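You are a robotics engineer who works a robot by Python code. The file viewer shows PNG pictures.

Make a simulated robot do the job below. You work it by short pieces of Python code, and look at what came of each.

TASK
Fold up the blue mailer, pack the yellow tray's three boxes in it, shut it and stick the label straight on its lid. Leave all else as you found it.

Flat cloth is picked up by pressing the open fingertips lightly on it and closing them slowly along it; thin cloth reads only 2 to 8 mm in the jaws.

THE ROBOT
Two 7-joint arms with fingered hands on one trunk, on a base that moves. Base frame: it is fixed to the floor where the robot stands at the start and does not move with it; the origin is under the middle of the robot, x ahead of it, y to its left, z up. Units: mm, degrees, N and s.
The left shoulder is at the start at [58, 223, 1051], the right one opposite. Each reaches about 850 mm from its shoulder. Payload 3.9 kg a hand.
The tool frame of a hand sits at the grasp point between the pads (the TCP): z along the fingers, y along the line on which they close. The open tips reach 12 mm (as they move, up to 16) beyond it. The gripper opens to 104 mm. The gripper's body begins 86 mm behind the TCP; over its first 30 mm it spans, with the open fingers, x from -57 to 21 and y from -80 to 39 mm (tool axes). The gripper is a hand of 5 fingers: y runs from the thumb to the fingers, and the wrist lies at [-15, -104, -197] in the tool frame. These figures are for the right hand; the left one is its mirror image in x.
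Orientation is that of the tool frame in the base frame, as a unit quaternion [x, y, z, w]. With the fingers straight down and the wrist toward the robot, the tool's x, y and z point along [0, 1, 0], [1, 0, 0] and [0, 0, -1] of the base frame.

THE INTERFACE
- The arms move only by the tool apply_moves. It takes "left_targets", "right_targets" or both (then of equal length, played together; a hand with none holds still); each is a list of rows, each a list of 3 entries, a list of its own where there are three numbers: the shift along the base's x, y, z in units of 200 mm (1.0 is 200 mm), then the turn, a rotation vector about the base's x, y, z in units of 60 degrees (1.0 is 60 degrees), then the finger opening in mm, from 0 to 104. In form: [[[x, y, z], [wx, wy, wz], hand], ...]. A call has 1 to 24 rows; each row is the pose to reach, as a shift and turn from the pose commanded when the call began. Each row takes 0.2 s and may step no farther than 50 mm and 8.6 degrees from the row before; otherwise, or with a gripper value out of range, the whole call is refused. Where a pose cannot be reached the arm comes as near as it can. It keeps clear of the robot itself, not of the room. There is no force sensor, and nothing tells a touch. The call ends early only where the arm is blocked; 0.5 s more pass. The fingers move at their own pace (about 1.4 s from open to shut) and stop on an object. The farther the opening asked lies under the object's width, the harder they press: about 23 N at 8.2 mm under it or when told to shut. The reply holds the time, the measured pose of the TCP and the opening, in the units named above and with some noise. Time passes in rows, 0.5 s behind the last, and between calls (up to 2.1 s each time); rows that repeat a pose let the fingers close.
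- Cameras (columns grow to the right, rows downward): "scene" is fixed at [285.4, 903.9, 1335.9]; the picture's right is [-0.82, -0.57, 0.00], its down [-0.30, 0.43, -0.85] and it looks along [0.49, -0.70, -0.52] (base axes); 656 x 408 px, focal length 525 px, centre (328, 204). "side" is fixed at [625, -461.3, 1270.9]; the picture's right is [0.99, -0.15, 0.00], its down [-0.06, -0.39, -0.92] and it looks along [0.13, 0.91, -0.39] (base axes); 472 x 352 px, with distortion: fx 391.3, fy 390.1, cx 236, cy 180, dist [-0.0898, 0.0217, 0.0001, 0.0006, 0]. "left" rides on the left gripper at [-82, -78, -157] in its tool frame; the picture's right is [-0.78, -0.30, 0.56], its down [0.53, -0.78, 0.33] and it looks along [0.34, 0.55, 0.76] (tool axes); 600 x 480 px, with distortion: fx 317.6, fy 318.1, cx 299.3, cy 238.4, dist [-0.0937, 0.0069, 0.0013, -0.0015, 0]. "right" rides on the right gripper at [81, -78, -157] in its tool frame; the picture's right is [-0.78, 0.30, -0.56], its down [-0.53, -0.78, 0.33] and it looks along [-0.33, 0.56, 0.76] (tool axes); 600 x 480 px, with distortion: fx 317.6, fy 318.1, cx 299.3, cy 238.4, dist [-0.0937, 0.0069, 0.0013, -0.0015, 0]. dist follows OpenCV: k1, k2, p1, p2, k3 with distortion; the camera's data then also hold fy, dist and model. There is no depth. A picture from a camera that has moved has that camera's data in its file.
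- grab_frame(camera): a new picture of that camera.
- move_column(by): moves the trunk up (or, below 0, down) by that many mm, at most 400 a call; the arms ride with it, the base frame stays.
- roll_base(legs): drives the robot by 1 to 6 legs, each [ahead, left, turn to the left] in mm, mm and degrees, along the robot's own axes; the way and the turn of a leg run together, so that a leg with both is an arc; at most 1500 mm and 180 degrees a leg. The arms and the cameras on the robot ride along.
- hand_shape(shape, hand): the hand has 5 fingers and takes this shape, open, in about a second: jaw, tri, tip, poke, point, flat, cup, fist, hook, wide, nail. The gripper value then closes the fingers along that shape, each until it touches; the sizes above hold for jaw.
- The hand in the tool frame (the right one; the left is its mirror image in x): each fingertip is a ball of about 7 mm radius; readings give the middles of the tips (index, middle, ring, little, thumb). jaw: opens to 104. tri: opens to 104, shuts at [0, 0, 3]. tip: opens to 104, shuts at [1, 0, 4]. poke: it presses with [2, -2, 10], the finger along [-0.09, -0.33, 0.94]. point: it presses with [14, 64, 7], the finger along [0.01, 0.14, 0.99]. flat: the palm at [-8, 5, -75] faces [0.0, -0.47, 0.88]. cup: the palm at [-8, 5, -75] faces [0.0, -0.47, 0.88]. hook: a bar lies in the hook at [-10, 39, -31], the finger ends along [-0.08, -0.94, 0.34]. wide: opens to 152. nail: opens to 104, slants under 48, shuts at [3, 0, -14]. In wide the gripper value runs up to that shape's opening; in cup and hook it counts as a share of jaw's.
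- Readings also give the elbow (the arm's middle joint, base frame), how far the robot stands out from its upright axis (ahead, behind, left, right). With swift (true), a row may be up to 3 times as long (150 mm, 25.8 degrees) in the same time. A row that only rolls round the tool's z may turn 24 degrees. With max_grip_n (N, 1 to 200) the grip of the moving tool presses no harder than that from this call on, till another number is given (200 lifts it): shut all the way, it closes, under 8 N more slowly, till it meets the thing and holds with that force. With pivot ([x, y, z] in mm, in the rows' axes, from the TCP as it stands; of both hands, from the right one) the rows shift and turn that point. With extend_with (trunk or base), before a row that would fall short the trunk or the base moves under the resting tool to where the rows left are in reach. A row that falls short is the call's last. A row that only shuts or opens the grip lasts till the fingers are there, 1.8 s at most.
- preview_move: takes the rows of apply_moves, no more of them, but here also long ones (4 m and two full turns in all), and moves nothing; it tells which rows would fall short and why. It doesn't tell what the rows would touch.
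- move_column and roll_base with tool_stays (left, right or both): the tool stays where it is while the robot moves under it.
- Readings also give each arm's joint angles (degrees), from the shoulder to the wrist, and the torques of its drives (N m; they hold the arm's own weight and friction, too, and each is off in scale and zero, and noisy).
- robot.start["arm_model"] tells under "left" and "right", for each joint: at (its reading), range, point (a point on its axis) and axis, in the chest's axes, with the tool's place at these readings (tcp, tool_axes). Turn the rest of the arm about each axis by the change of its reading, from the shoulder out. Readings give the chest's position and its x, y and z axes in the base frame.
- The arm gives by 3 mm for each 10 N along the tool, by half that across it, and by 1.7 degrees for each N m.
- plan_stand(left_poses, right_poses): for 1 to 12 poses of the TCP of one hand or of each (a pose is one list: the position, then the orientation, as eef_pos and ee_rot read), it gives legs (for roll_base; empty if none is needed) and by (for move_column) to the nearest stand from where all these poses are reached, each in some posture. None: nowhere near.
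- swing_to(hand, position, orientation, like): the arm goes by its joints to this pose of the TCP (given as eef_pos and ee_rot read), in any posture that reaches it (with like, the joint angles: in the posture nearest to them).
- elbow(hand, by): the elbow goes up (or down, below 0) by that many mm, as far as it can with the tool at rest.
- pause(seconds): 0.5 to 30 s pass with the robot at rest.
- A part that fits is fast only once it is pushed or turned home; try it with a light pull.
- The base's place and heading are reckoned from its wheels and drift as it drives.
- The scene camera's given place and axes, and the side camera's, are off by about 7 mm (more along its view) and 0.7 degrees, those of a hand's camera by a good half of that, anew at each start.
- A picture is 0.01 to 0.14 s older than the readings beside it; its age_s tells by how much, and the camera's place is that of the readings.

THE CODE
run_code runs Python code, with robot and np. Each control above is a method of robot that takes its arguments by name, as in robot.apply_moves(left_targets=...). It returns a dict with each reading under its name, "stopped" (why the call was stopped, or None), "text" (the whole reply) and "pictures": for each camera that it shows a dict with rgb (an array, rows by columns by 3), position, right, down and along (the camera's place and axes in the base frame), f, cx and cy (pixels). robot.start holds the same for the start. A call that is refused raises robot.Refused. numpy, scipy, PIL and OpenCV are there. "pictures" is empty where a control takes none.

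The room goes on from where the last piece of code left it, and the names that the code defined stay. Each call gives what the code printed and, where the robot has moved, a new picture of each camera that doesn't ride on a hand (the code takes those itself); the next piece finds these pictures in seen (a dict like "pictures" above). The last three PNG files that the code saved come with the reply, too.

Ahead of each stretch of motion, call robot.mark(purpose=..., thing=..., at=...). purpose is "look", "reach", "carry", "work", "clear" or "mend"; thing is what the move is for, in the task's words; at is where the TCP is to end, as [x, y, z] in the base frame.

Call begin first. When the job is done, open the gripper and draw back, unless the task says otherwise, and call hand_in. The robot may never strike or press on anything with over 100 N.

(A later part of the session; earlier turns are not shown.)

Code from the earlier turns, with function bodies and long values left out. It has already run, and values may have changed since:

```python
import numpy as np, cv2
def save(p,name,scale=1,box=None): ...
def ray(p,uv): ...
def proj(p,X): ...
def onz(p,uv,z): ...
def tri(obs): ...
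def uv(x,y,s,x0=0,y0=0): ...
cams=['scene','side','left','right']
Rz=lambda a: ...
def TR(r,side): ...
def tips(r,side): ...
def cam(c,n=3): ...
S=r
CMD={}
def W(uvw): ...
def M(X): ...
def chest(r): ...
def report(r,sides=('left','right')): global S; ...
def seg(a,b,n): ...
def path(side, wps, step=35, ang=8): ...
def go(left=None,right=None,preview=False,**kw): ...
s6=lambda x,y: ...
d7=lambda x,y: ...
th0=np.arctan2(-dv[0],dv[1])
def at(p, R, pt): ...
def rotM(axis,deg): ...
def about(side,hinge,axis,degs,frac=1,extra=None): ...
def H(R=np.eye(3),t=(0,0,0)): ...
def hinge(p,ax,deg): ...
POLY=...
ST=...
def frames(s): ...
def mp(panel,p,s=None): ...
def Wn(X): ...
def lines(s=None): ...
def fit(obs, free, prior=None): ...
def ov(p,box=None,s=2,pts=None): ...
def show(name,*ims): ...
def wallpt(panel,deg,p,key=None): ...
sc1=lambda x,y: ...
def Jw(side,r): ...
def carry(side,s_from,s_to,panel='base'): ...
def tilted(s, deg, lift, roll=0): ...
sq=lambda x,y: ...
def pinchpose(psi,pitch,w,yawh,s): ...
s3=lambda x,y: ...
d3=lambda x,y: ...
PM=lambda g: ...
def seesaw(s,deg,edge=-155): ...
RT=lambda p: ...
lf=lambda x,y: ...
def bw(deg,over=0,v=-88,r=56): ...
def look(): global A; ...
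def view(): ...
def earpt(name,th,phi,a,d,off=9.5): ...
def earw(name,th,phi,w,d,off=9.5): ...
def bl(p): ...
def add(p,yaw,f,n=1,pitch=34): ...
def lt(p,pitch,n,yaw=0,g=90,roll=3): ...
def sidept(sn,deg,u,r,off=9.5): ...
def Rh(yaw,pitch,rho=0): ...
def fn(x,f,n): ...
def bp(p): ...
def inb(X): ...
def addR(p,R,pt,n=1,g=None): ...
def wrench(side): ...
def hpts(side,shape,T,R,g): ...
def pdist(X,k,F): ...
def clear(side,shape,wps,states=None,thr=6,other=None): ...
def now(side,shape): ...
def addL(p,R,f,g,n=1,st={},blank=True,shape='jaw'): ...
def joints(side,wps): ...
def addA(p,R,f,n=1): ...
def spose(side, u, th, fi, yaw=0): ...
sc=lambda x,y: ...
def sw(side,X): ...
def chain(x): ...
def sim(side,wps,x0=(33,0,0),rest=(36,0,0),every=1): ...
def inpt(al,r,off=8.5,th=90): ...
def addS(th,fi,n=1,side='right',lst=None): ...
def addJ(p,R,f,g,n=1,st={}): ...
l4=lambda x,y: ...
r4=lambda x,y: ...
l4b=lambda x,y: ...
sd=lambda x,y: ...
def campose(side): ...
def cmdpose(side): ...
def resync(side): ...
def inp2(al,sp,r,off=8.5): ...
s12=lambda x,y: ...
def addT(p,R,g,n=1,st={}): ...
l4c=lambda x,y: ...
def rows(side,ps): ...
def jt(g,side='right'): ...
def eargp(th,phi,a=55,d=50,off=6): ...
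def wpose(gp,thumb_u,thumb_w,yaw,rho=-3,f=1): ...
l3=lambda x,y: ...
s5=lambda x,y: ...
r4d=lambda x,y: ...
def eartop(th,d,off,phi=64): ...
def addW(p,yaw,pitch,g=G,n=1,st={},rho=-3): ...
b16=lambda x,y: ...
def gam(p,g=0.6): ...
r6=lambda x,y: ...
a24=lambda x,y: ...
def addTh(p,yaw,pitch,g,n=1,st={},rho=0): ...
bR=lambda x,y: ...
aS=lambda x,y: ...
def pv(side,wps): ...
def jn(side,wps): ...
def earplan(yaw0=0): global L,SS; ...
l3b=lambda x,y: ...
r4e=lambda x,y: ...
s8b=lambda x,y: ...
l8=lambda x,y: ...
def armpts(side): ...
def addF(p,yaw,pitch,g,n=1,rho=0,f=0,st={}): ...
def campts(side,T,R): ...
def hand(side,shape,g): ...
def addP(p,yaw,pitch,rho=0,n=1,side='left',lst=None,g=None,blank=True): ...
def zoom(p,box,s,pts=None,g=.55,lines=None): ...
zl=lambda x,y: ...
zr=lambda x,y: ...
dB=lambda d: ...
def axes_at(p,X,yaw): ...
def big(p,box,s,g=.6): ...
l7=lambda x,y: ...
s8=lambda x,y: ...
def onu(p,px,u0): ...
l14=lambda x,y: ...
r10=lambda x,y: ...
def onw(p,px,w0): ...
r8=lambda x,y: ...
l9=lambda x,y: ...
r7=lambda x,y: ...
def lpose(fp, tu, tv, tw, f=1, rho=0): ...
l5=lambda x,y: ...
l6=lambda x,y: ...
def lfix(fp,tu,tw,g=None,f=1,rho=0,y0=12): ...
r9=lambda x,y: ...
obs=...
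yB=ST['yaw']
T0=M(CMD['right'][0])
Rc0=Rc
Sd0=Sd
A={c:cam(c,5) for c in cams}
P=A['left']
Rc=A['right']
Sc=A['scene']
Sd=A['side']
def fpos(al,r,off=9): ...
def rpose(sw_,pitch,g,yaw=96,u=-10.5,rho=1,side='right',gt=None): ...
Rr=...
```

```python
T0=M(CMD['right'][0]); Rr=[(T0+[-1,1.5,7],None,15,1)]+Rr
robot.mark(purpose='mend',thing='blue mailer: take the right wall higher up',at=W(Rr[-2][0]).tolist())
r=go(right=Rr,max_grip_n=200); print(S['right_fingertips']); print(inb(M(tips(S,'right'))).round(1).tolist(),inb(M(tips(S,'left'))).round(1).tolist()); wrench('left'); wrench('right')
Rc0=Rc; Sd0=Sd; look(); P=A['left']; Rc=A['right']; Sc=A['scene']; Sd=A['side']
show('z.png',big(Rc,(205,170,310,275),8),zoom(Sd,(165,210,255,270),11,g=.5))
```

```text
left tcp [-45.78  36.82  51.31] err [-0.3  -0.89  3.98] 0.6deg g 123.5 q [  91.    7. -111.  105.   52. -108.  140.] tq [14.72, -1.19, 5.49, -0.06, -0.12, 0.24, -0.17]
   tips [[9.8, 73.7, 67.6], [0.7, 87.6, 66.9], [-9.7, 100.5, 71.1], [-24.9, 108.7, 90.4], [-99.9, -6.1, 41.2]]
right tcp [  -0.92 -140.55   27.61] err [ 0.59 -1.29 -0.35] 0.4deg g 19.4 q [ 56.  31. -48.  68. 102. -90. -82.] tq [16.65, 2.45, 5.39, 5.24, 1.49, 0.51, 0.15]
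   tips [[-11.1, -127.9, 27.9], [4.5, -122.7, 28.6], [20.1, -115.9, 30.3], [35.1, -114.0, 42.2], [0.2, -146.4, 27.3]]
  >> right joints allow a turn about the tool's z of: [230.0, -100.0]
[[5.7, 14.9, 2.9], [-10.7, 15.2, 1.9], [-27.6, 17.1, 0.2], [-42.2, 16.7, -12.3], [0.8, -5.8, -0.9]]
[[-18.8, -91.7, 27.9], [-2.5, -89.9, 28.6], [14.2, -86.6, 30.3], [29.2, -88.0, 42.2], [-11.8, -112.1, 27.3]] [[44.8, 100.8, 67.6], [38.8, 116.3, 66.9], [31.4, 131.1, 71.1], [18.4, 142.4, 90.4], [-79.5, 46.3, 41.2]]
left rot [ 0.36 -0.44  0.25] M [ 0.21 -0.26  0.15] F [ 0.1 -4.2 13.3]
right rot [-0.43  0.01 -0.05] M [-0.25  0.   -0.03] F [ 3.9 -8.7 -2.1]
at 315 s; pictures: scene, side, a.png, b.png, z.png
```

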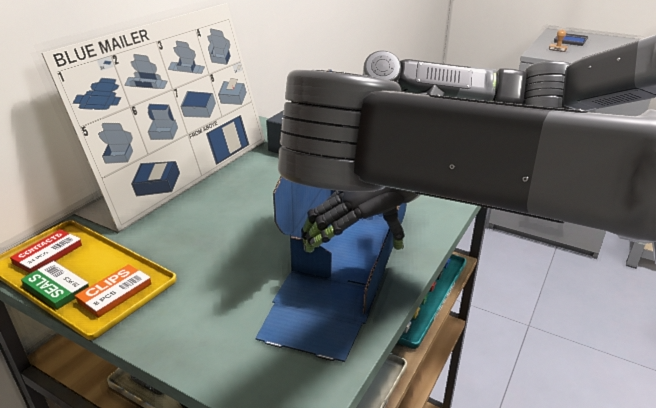

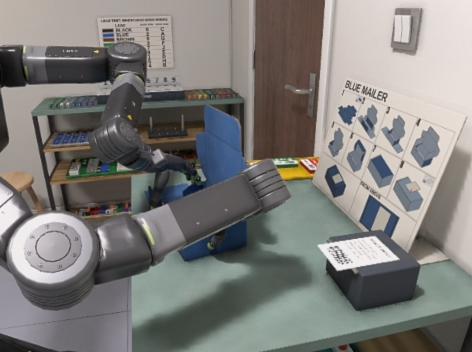

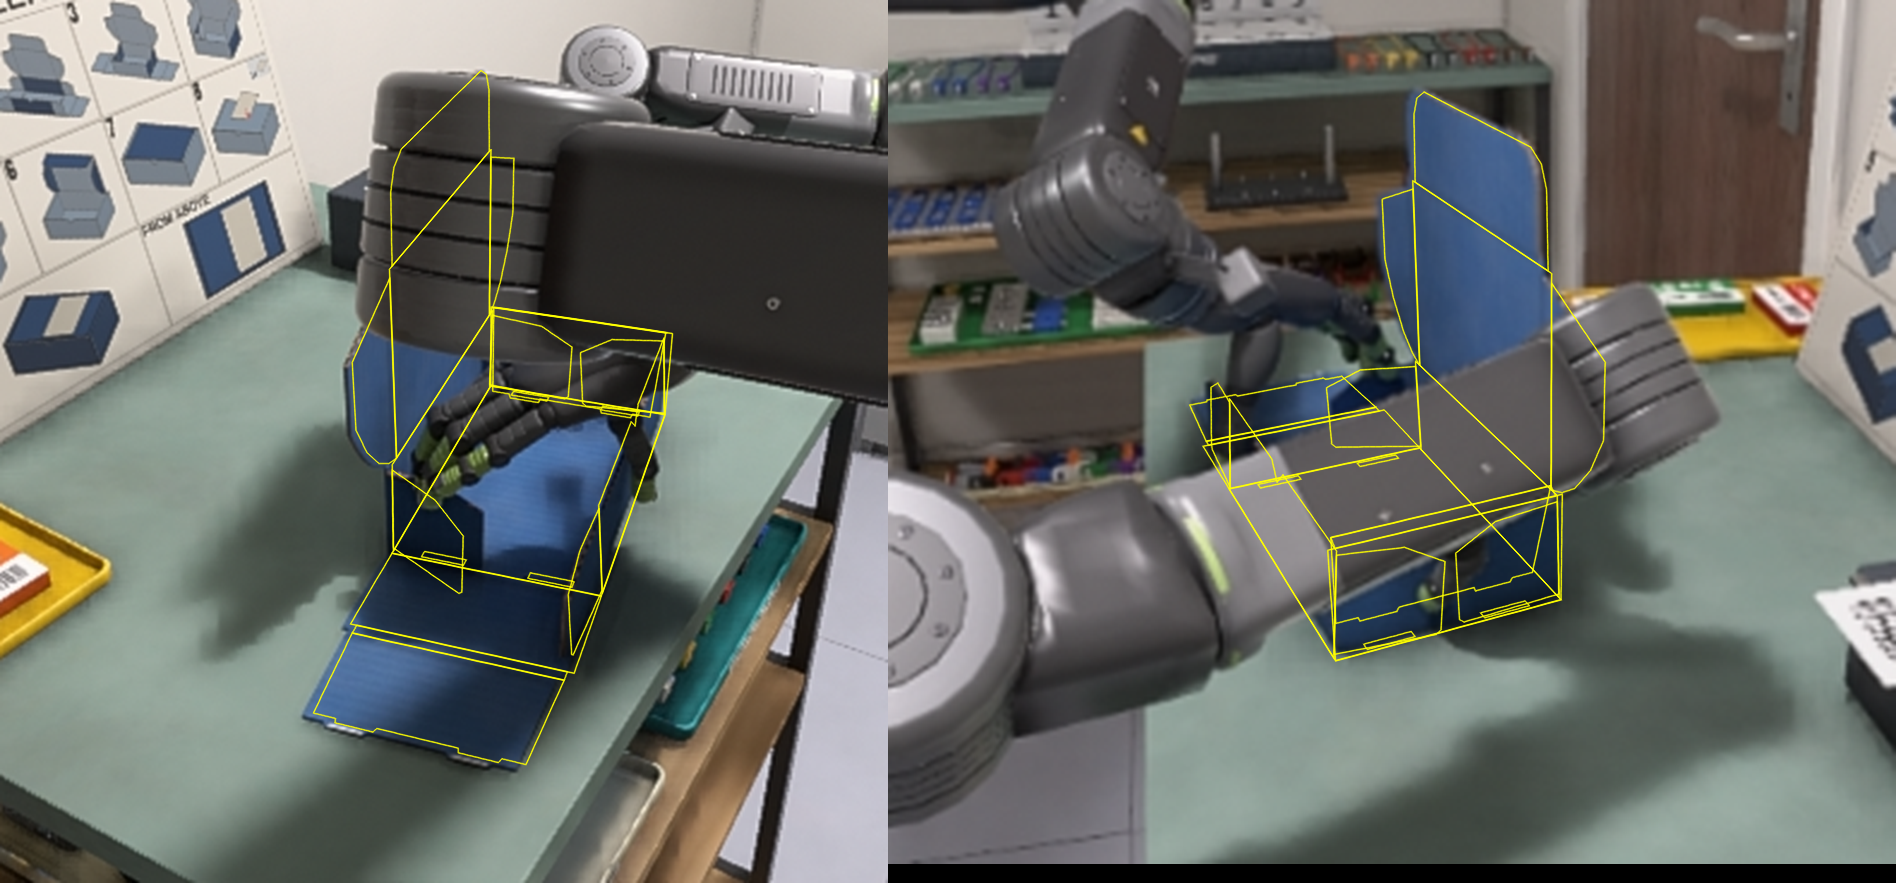

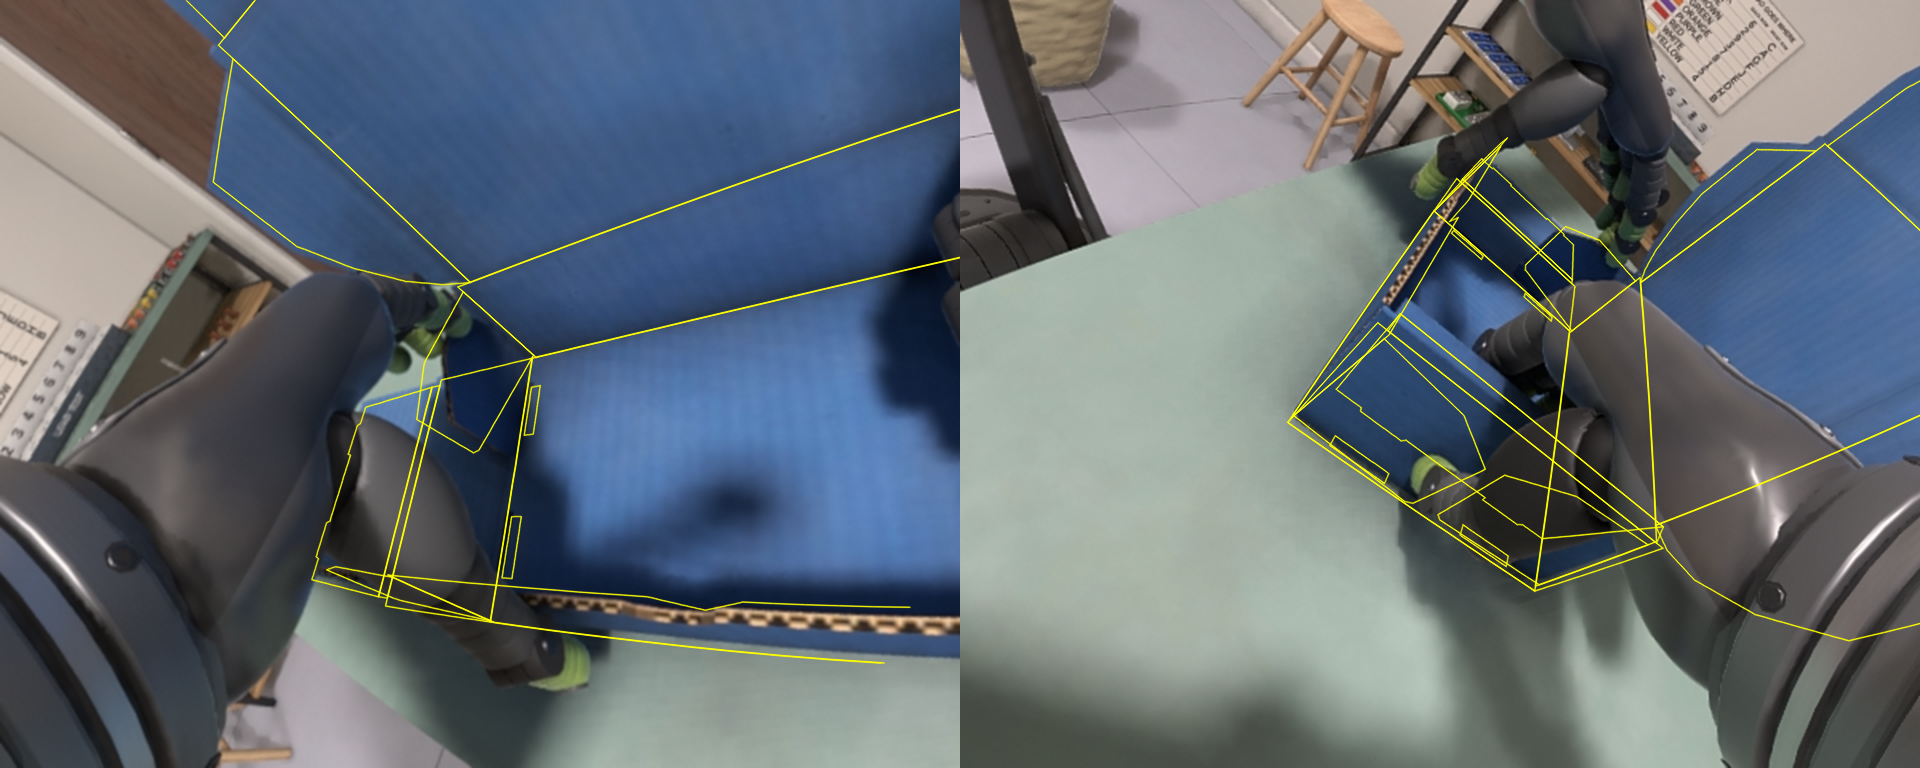

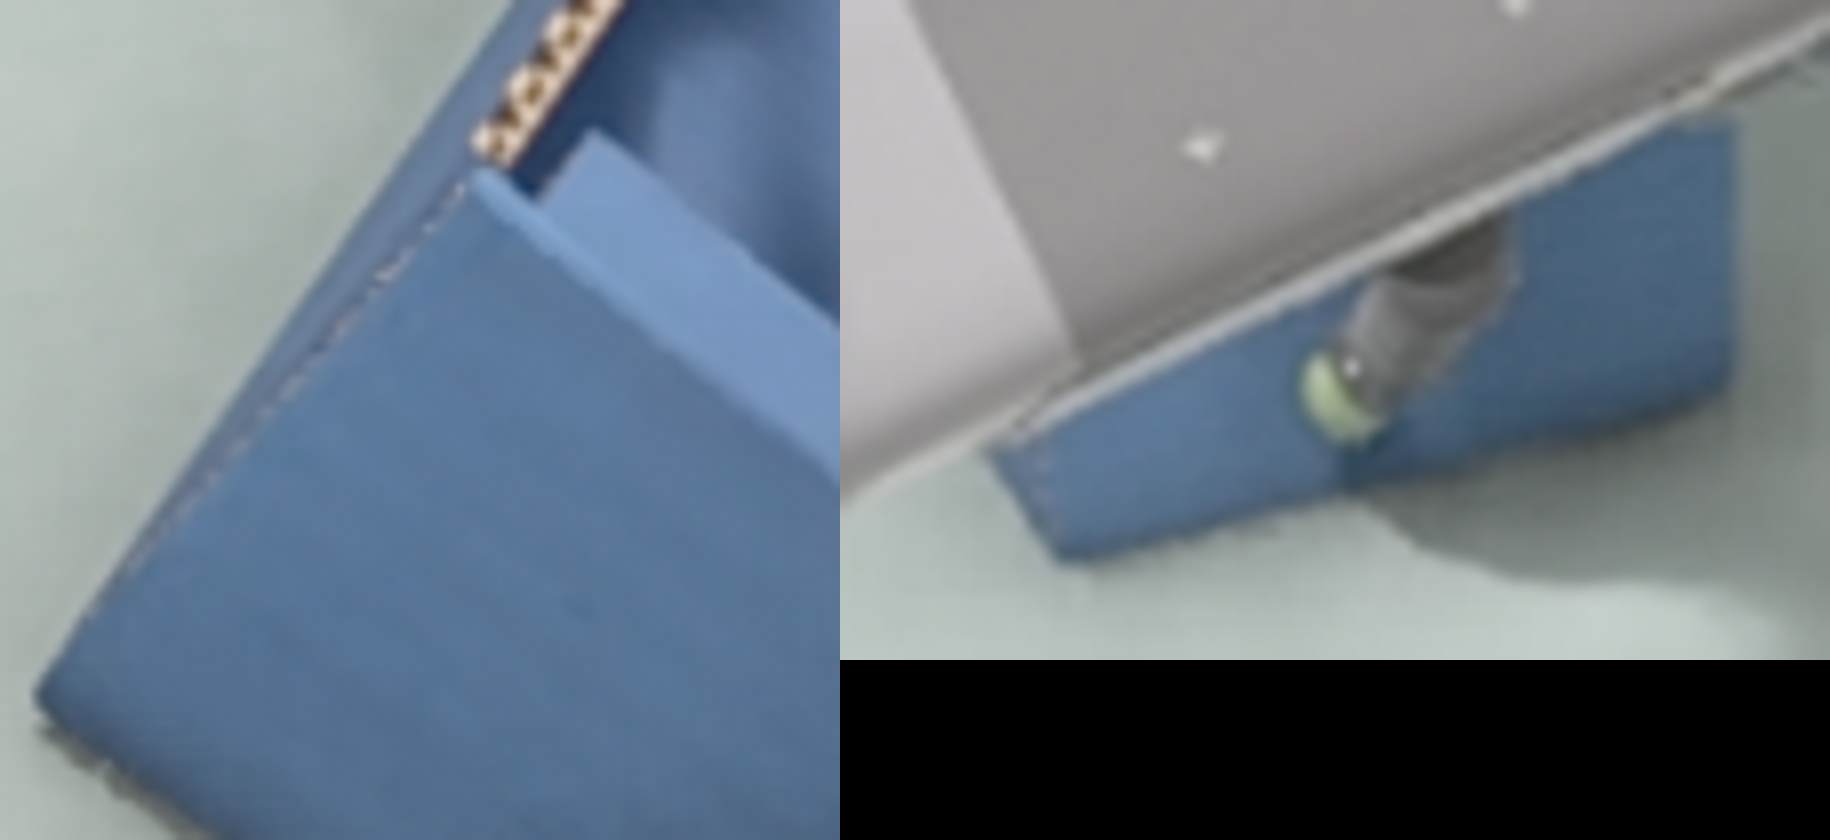

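```python
fm=np.array([-2.5,13,3.]); Tq,Rq=TR(S,'right'); pf=M(Tq+Rq@fm); print(pf)
Rr=[]
for dz,p_,n in((-4,9,1),(-10,3,2),(-16,-3,2),(-21.5,-9,2)):
    R=Rh(yB+96,p_,1); Rr.append((at(pf+[0,0,dz]+dB([0,-1,0]),R,fm),R,0,n))
Rr.append((None,None,0,1))
robot.mark(purpose='work',thing='blue mailer: press the right inner wall out and down into its slots',at=W(Rr[-2][0]).tolist())
r=go(right=Rr); print(S['right_fingertips']); print(inb(M(tips(S,'right'))).round(1).tolist(),inb(M(tips(S,'left'))).round(1).tolist()); wrench('left'); wrench('right')
look(); P=A['left']; Rc=A['right']; Sc=A['scene']; Sd=cam('side',8)
show('z.png',big(Rc,(205,170,310,275),8),zoom(Sd,(175,210,255,270),11,g=.5))
```

```text
[  -2.75 -127.1    27.23]
left tcp [-46.03  36.34  48.51] err [-0.55 -1.37  1.18] 0.2deg g 125.2 q [  90.    7. -111.  105.   51. -107.  140.] tq [17.37, -0.94, 5.89, 0.07, -0.37, -0.74, -0.17]
   tips [[9.3, 74.1, 64.9], [0.8, 88.2, 62.8], [-9.7, 100.1, 67.6], [-24.7, 108.5, 87.0], [-100.3, -6.5, 39.1]]
right tcp [   0.17 -137.13   23.41] err [ 1.09  3.45 12.64] 0.8deg g 12.9 q [ 61.  30. -58.  78.  87. -88. -69.] tq [5.47, 3.46, -1.41, 1.4, -1.05, 0.32, -0.09]
   tips [[-9.8, -127.4, 18.8], [5.6, -124.4, 20.8], [22.4, -116.5, 22.9], [35.6, -110.7, 33.3], [0.9, -144.0, 24.2]]
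  >> right joints allow a turn about the tool's z of: [120.0, -110.0]
[[6.4, 12.9, 2.7], [-9.2, 10.7, 1.0], [-27.6, 12.5, -1.5], [-41.9, 12.3, -12.1], [1.5, -6.8, 0.3]]
[[-17.4, -91.5, 18.8], [-1.7, -91.8, 20.8], [16.4, -87.8, 22.9], [30.5, -84.9, 33.3], [-10.6, -110.0, 24.2]] [[44.4, 101.2, 64.9], [39.1, 116.9, 62.8], [31.4, 130.7, 67.6], [18.5, 142.1, 87.0], [-80.0, 46.0, 39.1]]
left rot [-0.02  0.04  0.15] M [-0.01  0.03  0.09] F [-3.  -8.6  3.3]
right rot [ 0.49 -0.61 -0.13] M [ 0.29 -0.36 -0.08] F [ 9.2 16.7 41.6]
at 317 s; pictures: scene, side, a.png, b.png, z.png
```

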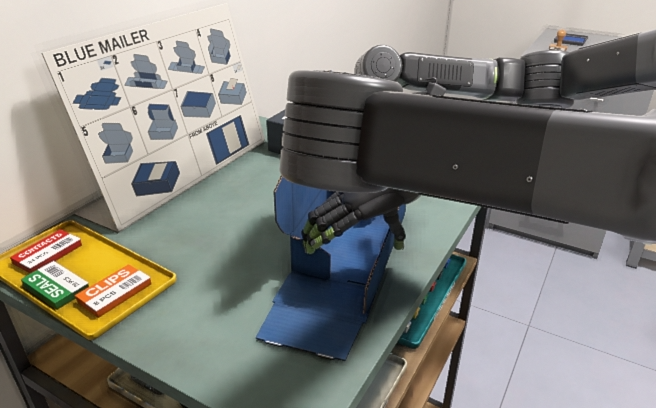

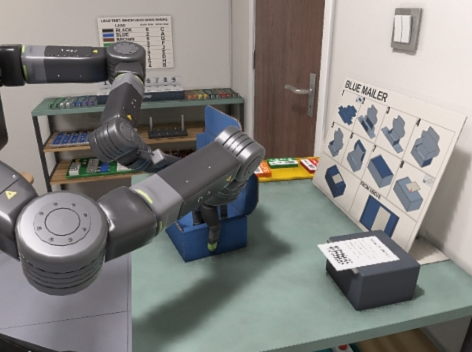

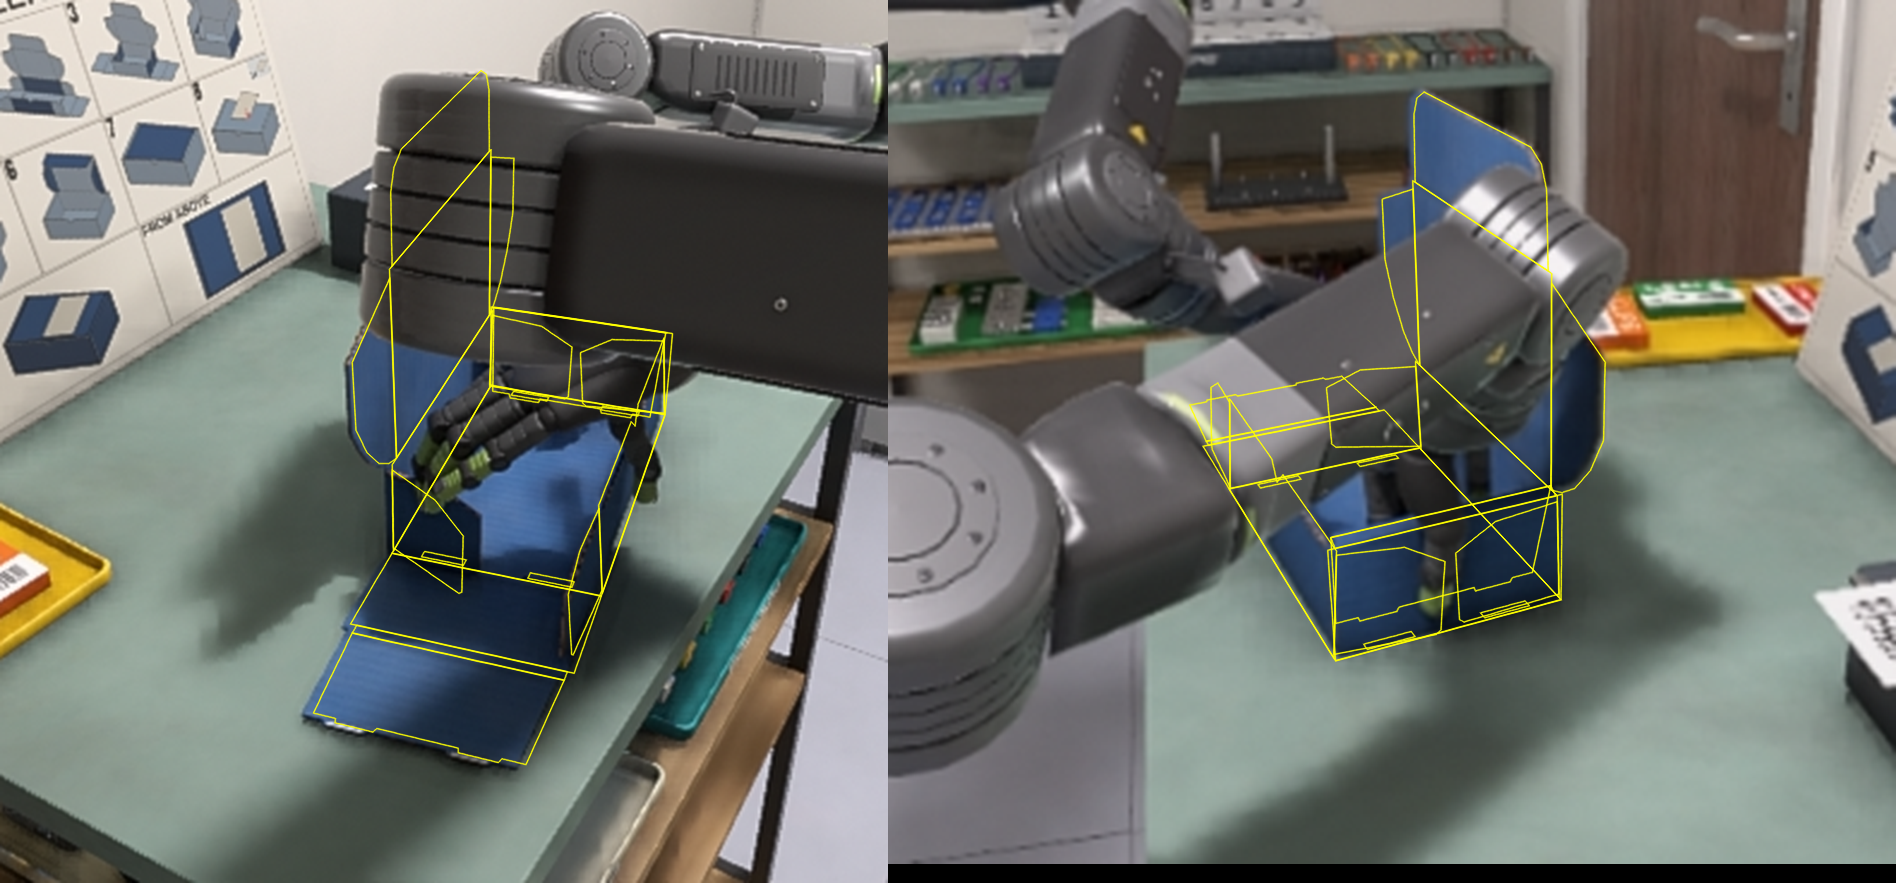

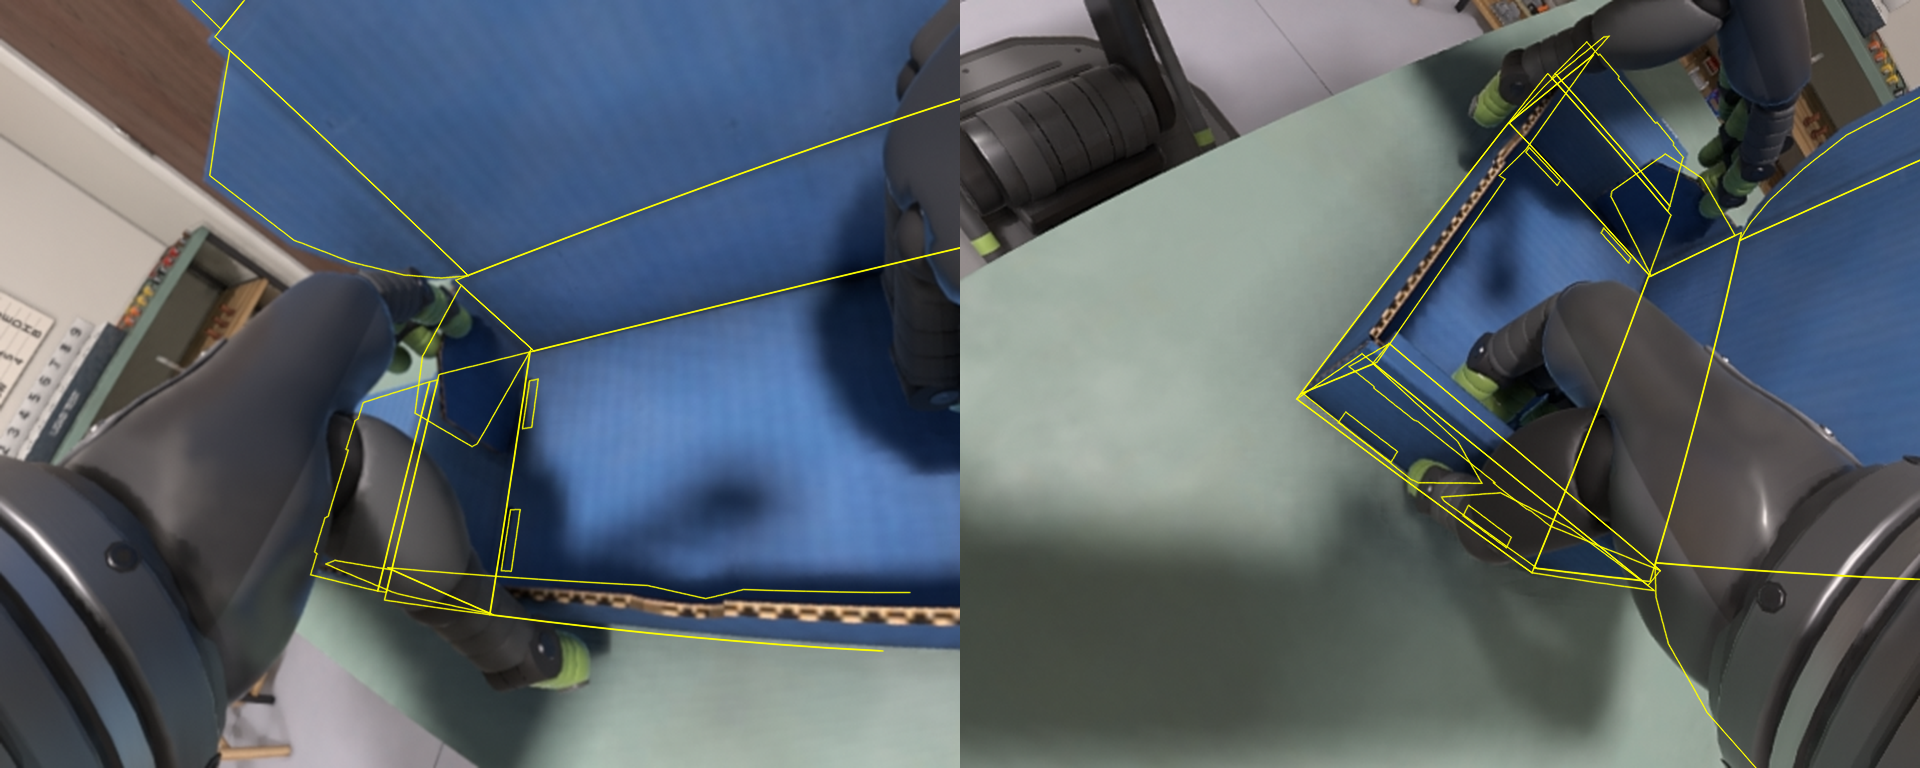

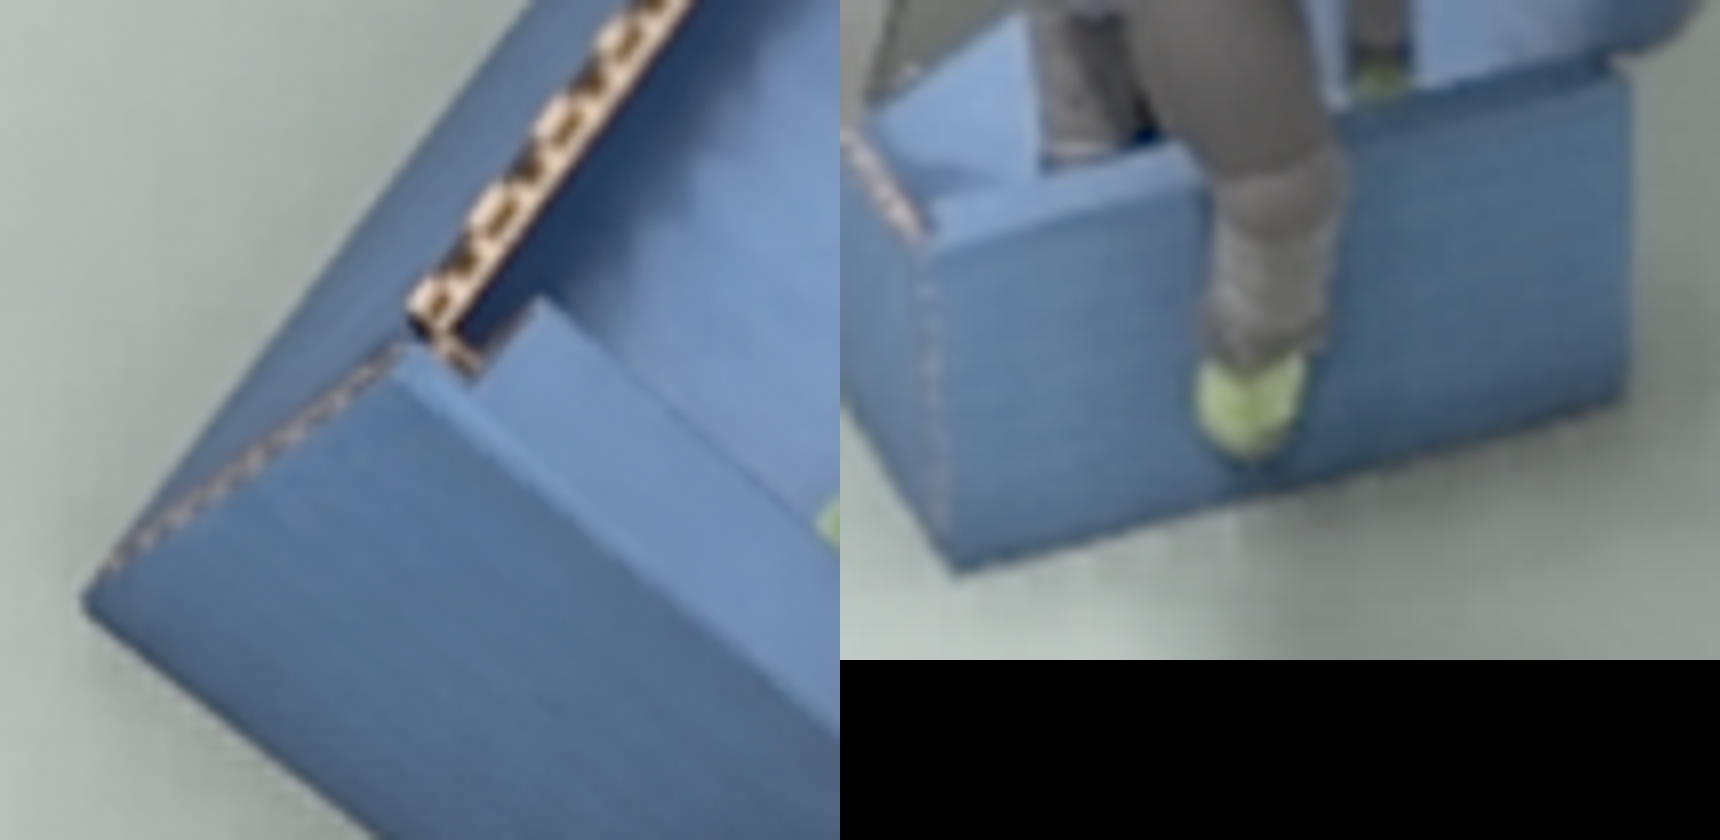

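```python
import inspect, linecache
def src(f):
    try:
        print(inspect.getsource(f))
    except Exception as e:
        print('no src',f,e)
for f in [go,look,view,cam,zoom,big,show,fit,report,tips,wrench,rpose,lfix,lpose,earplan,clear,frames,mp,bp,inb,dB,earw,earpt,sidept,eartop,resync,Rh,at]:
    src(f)
print(ST)
```

```text
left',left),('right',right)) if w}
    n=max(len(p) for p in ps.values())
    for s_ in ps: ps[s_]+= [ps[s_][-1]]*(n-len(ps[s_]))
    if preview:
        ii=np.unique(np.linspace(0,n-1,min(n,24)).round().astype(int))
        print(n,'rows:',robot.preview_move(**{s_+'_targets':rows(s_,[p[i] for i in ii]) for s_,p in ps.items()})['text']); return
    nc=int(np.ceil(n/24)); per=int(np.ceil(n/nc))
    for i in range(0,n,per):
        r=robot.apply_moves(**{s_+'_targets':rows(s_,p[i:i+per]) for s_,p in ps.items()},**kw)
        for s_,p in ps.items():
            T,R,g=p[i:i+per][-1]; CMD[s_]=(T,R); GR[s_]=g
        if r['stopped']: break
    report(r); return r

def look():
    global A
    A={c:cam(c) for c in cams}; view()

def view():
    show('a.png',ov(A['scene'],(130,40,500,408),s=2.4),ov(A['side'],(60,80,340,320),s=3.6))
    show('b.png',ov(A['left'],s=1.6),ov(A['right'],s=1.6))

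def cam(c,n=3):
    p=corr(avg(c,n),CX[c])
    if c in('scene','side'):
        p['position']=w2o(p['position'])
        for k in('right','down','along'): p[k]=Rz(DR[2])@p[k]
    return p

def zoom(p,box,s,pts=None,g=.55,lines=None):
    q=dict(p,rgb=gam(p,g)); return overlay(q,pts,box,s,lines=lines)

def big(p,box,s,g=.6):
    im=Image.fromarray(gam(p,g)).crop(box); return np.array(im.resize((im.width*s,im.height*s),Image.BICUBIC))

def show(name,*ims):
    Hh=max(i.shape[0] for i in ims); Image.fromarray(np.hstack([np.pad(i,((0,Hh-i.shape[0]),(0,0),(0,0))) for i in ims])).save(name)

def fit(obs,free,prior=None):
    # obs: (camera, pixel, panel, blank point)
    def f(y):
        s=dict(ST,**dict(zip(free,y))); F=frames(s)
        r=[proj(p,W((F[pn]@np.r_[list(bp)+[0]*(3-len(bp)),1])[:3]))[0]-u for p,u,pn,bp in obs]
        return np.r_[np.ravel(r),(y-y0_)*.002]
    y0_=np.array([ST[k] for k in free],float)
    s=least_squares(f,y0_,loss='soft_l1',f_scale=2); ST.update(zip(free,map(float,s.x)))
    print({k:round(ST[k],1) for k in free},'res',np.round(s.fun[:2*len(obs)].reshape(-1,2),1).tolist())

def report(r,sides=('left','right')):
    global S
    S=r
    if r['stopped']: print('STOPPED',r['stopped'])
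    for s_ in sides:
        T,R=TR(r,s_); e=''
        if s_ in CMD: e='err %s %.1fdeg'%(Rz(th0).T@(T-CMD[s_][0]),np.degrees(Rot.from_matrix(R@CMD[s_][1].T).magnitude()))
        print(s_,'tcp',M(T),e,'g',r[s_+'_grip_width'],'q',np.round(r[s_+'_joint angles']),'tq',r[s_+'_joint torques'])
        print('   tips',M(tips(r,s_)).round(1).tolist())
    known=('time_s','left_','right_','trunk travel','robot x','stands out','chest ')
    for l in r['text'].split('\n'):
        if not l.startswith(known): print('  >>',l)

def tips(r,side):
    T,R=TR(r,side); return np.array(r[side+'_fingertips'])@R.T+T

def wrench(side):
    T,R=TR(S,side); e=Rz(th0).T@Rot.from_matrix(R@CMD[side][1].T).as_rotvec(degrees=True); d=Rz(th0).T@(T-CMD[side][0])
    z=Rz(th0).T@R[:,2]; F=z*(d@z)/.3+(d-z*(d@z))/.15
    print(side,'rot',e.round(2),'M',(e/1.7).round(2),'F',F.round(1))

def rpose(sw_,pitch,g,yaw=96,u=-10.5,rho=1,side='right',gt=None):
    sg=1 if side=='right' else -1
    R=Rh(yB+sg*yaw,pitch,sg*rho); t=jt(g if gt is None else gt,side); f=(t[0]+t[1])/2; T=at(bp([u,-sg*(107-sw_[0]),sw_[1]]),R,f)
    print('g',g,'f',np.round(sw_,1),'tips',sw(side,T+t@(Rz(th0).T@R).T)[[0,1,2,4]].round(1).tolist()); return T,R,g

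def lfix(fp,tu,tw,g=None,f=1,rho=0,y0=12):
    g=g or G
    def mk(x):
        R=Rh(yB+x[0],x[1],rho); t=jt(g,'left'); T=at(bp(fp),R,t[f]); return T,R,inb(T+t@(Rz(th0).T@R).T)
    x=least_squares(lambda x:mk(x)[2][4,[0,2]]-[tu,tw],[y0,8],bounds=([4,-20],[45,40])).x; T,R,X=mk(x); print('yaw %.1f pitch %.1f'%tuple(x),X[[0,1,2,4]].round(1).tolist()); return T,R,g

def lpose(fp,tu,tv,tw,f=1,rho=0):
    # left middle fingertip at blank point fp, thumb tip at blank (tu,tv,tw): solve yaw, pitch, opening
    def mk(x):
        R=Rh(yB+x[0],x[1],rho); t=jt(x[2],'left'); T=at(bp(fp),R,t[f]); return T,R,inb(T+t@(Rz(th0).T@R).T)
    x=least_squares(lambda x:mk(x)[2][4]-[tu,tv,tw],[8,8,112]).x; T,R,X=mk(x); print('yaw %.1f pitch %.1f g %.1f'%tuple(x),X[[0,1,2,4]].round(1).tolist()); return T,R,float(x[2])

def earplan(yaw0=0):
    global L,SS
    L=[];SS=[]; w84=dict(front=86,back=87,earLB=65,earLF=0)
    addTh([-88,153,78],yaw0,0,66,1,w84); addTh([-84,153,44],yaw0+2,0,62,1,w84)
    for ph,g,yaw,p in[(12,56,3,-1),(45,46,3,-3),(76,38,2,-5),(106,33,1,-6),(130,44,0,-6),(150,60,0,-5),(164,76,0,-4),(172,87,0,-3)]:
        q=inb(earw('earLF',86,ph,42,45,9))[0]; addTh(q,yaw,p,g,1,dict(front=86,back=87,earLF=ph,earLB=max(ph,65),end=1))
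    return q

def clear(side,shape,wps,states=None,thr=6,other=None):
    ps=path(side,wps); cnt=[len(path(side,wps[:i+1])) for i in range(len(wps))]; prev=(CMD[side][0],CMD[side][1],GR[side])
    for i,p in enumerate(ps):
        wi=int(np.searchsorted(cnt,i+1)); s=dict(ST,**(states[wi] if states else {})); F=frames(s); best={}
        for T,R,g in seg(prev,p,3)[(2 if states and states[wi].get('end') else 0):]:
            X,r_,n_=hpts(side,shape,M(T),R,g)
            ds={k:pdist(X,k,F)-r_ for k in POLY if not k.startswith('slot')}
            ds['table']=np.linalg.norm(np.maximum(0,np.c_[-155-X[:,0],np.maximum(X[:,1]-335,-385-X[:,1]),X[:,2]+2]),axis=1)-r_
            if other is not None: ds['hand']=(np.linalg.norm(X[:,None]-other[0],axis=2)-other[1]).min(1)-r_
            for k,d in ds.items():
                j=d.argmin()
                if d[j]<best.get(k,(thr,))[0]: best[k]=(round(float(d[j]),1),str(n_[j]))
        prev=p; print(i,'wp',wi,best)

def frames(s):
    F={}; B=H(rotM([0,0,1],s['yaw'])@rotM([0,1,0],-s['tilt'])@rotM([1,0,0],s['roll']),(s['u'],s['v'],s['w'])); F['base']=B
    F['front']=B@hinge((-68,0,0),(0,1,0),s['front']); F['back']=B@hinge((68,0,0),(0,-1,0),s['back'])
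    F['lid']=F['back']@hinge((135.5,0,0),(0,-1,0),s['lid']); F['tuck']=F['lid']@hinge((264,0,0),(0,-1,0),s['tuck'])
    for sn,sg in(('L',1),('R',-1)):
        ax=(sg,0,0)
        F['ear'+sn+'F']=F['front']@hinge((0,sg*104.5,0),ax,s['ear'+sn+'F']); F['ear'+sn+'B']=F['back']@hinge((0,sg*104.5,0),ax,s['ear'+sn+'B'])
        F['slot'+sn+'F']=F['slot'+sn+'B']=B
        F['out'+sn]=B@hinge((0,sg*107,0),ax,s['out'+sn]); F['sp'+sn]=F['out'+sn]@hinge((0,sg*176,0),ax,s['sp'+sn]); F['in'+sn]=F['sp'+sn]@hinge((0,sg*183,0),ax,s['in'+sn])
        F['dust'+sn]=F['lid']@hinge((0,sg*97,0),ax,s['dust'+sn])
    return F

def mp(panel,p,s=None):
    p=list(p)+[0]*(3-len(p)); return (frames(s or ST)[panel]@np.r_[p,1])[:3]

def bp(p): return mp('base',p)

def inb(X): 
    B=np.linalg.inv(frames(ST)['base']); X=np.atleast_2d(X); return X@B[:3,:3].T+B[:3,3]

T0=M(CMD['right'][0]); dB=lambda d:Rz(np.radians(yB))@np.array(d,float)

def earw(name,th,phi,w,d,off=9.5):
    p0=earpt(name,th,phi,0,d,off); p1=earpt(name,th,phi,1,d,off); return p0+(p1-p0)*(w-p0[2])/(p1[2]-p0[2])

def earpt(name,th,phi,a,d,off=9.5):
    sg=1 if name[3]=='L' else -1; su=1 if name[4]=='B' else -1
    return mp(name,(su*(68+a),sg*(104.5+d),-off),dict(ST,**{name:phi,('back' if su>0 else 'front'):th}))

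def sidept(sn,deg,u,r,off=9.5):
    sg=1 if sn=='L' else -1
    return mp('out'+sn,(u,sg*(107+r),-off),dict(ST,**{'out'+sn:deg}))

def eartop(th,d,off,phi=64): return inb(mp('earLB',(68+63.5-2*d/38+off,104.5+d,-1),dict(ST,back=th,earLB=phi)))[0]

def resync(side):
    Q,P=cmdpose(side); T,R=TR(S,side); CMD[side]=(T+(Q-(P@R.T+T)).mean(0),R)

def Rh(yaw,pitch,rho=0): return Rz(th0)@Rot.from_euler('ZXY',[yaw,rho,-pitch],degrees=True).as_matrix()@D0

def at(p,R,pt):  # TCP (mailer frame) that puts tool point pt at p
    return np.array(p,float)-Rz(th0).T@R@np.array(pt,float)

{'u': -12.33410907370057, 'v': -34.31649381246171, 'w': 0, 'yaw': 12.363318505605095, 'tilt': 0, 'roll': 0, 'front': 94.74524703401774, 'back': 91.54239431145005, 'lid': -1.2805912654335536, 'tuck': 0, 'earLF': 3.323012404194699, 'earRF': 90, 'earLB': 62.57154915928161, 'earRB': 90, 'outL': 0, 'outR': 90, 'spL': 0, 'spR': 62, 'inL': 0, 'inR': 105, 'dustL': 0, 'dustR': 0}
at 317 s; pictures: none, as the robot has not moved
```

```python
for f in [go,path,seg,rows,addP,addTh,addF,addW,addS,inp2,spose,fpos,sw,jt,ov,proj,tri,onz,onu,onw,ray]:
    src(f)
print(POLY)
look()
```

```text
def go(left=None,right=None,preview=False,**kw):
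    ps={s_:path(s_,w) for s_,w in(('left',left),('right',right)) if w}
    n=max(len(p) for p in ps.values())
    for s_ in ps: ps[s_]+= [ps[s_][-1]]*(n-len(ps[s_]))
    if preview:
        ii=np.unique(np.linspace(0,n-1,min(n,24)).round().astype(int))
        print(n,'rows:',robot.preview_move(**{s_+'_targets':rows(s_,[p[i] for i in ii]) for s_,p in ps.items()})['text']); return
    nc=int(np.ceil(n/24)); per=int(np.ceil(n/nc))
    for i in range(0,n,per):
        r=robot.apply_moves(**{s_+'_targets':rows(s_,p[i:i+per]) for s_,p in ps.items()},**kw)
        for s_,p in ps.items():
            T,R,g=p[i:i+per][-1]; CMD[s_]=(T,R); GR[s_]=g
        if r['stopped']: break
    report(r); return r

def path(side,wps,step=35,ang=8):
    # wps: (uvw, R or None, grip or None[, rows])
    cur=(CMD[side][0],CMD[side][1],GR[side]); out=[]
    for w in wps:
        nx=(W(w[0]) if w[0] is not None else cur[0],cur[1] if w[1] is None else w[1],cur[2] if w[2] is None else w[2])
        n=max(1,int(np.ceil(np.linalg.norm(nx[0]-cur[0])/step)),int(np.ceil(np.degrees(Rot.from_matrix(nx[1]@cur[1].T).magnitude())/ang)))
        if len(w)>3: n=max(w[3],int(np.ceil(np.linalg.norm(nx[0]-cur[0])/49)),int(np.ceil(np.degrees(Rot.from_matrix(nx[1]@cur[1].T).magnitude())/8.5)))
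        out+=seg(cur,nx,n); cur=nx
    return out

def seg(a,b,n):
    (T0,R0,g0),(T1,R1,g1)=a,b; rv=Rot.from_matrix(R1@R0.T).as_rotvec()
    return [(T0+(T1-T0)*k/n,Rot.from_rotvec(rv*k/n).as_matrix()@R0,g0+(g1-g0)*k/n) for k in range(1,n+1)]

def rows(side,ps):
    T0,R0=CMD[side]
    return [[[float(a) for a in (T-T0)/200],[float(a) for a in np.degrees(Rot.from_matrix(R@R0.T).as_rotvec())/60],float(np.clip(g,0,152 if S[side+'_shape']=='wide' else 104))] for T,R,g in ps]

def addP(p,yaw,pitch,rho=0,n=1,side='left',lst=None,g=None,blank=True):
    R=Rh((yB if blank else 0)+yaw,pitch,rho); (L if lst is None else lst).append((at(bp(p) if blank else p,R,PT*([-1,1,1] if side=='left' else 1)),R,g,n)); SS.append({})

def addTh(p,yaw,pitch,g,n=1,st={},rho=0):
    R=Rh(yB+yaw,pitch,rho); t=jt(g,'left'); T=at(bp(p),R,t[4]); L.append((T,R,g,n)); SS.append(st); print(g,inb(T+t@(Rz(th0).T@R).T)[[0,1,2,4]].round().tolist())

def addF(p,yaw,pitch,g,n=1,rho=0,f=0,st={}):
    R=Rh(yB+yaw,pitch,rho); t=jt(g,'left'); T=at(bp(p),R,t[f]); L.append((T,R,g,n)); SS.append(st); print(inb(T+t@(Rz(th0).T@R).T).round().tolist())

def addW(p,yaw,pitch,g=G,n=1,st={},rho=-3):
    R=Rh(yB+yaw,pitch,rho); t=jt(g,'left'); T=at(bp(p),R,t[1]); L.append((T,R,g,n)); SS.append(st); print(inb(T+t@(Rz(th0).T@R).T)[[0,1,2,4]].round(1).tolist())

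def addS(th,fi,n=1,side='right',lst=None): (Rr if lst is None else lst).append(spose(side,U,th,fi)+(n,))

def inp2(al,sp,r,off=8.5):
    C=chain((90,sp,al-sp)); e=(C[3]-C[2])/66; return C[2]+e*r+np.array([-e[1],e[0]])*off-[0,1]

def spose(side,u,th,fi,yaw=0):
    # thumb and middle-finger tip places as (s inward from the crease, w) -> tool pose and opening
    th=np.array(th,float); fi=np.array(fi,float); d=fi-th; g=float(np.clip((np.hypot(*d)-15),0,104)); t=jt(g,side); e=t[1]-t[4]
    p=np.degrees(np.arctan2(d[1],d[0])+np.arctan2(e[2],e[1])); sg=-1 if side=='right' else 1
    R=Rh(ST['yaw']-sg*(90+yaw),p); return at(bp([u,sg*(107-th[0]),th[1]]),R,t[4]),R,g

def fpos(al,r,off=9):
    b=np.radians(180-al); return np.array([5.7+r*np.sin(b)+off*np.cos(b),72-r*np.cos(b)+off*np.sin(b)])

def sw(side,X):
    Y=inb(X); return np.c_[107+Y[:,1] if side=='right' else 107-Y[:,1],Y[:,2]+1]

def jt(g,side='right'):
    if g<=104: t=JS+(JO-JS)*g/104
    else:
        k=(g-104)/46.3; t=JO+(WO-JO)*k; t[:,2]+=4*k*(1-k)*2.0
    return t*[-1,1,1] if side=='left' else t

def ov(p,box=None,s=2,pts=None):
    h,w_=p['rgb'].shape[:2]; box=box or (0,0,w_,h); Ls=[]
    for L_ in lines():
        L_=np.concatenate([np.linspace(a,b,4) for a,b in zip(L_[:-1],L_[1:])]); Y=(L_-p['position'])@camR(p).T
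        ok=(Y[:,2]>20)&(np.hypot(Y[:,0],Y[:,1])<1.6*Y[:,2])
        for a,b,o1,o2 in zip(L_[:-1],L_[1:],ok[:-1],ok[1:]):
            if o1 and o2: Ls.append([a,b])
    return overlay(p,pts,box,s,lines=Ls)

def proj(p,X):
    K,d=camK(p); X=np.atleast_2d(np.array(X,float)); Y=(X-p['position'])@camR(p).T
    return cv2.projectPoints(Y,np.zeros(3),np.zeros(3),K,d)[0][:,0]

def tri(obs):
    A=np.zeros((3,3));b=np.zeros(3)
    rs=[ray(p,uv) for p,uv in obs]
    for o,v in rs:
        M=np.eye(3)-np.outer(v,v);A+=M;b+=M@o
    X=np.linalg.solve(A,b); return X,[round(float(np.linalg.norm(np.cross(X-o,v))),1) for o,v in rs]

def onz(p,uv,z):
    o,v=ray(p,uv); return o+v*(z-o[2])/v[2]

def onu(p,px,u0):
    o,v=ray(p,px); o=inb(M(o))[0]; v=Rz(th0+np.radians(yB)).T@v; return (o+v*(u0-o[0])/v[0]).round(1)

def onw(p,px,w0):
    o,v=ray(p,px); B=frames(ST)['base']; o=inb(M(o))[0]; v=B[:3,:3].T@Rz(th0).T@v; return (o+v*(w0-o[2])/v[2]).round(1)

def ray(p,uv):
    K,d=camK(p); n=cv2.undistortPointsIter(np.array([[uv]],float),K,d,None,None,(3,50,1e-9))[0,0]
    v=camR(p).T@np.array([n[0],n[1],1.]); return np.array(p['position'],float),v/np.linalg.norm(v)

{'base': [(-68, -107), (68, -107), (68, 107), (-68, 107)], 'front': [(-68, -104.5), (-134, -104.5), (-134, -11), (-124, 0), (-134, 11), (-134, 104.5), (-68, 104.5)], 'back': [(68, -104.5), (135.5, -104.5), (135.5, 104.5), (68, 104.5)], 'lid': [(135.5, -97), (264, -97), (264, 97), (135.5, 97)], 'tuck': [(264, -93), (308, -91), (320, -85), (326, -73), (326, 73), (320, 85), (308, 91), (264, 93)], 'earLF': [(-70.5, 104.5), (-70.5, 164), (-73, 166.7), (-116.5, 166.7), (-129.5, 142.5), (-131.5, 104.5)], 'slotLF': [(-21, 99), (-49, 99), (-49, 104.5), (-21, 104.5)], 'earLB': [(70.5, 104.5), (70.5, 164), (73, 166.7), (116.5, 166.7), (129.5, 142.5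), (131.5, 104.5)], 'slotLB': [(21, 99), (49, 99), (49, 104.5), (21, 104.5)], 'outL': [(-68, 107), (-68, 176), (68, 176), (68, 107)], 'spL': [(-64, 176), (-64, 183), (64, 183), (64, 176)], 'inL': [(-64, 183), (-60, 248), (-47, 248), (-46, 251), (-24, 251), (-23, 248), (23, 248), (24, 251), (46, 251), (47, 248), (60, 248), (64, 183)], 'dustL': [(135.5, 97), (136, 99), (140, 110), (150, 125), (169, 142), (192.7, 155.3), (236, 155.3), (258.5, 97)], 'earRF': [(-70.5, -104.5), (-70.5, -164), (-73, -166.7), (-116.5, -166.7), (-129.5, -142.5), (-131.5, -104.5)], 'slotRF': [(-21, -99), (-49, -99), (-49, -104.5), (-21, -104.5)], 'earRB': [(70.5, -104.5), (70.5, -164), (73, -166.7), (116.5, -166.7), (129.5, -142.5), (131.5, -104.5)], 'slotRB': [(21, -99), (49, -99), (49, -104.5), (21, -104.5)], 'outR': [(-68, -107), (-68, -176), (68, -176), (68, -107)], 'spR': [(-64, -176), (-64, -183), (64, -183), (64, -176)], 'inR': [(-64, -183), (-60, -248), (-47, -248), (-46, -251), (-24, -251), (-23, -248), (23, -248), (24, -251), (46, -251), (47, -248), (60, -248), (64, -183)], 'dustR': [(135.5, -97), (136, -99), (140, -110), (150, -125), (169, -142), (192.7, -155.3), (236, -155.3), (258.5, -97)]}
at 317 s; pictures: a.png, b.png
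```

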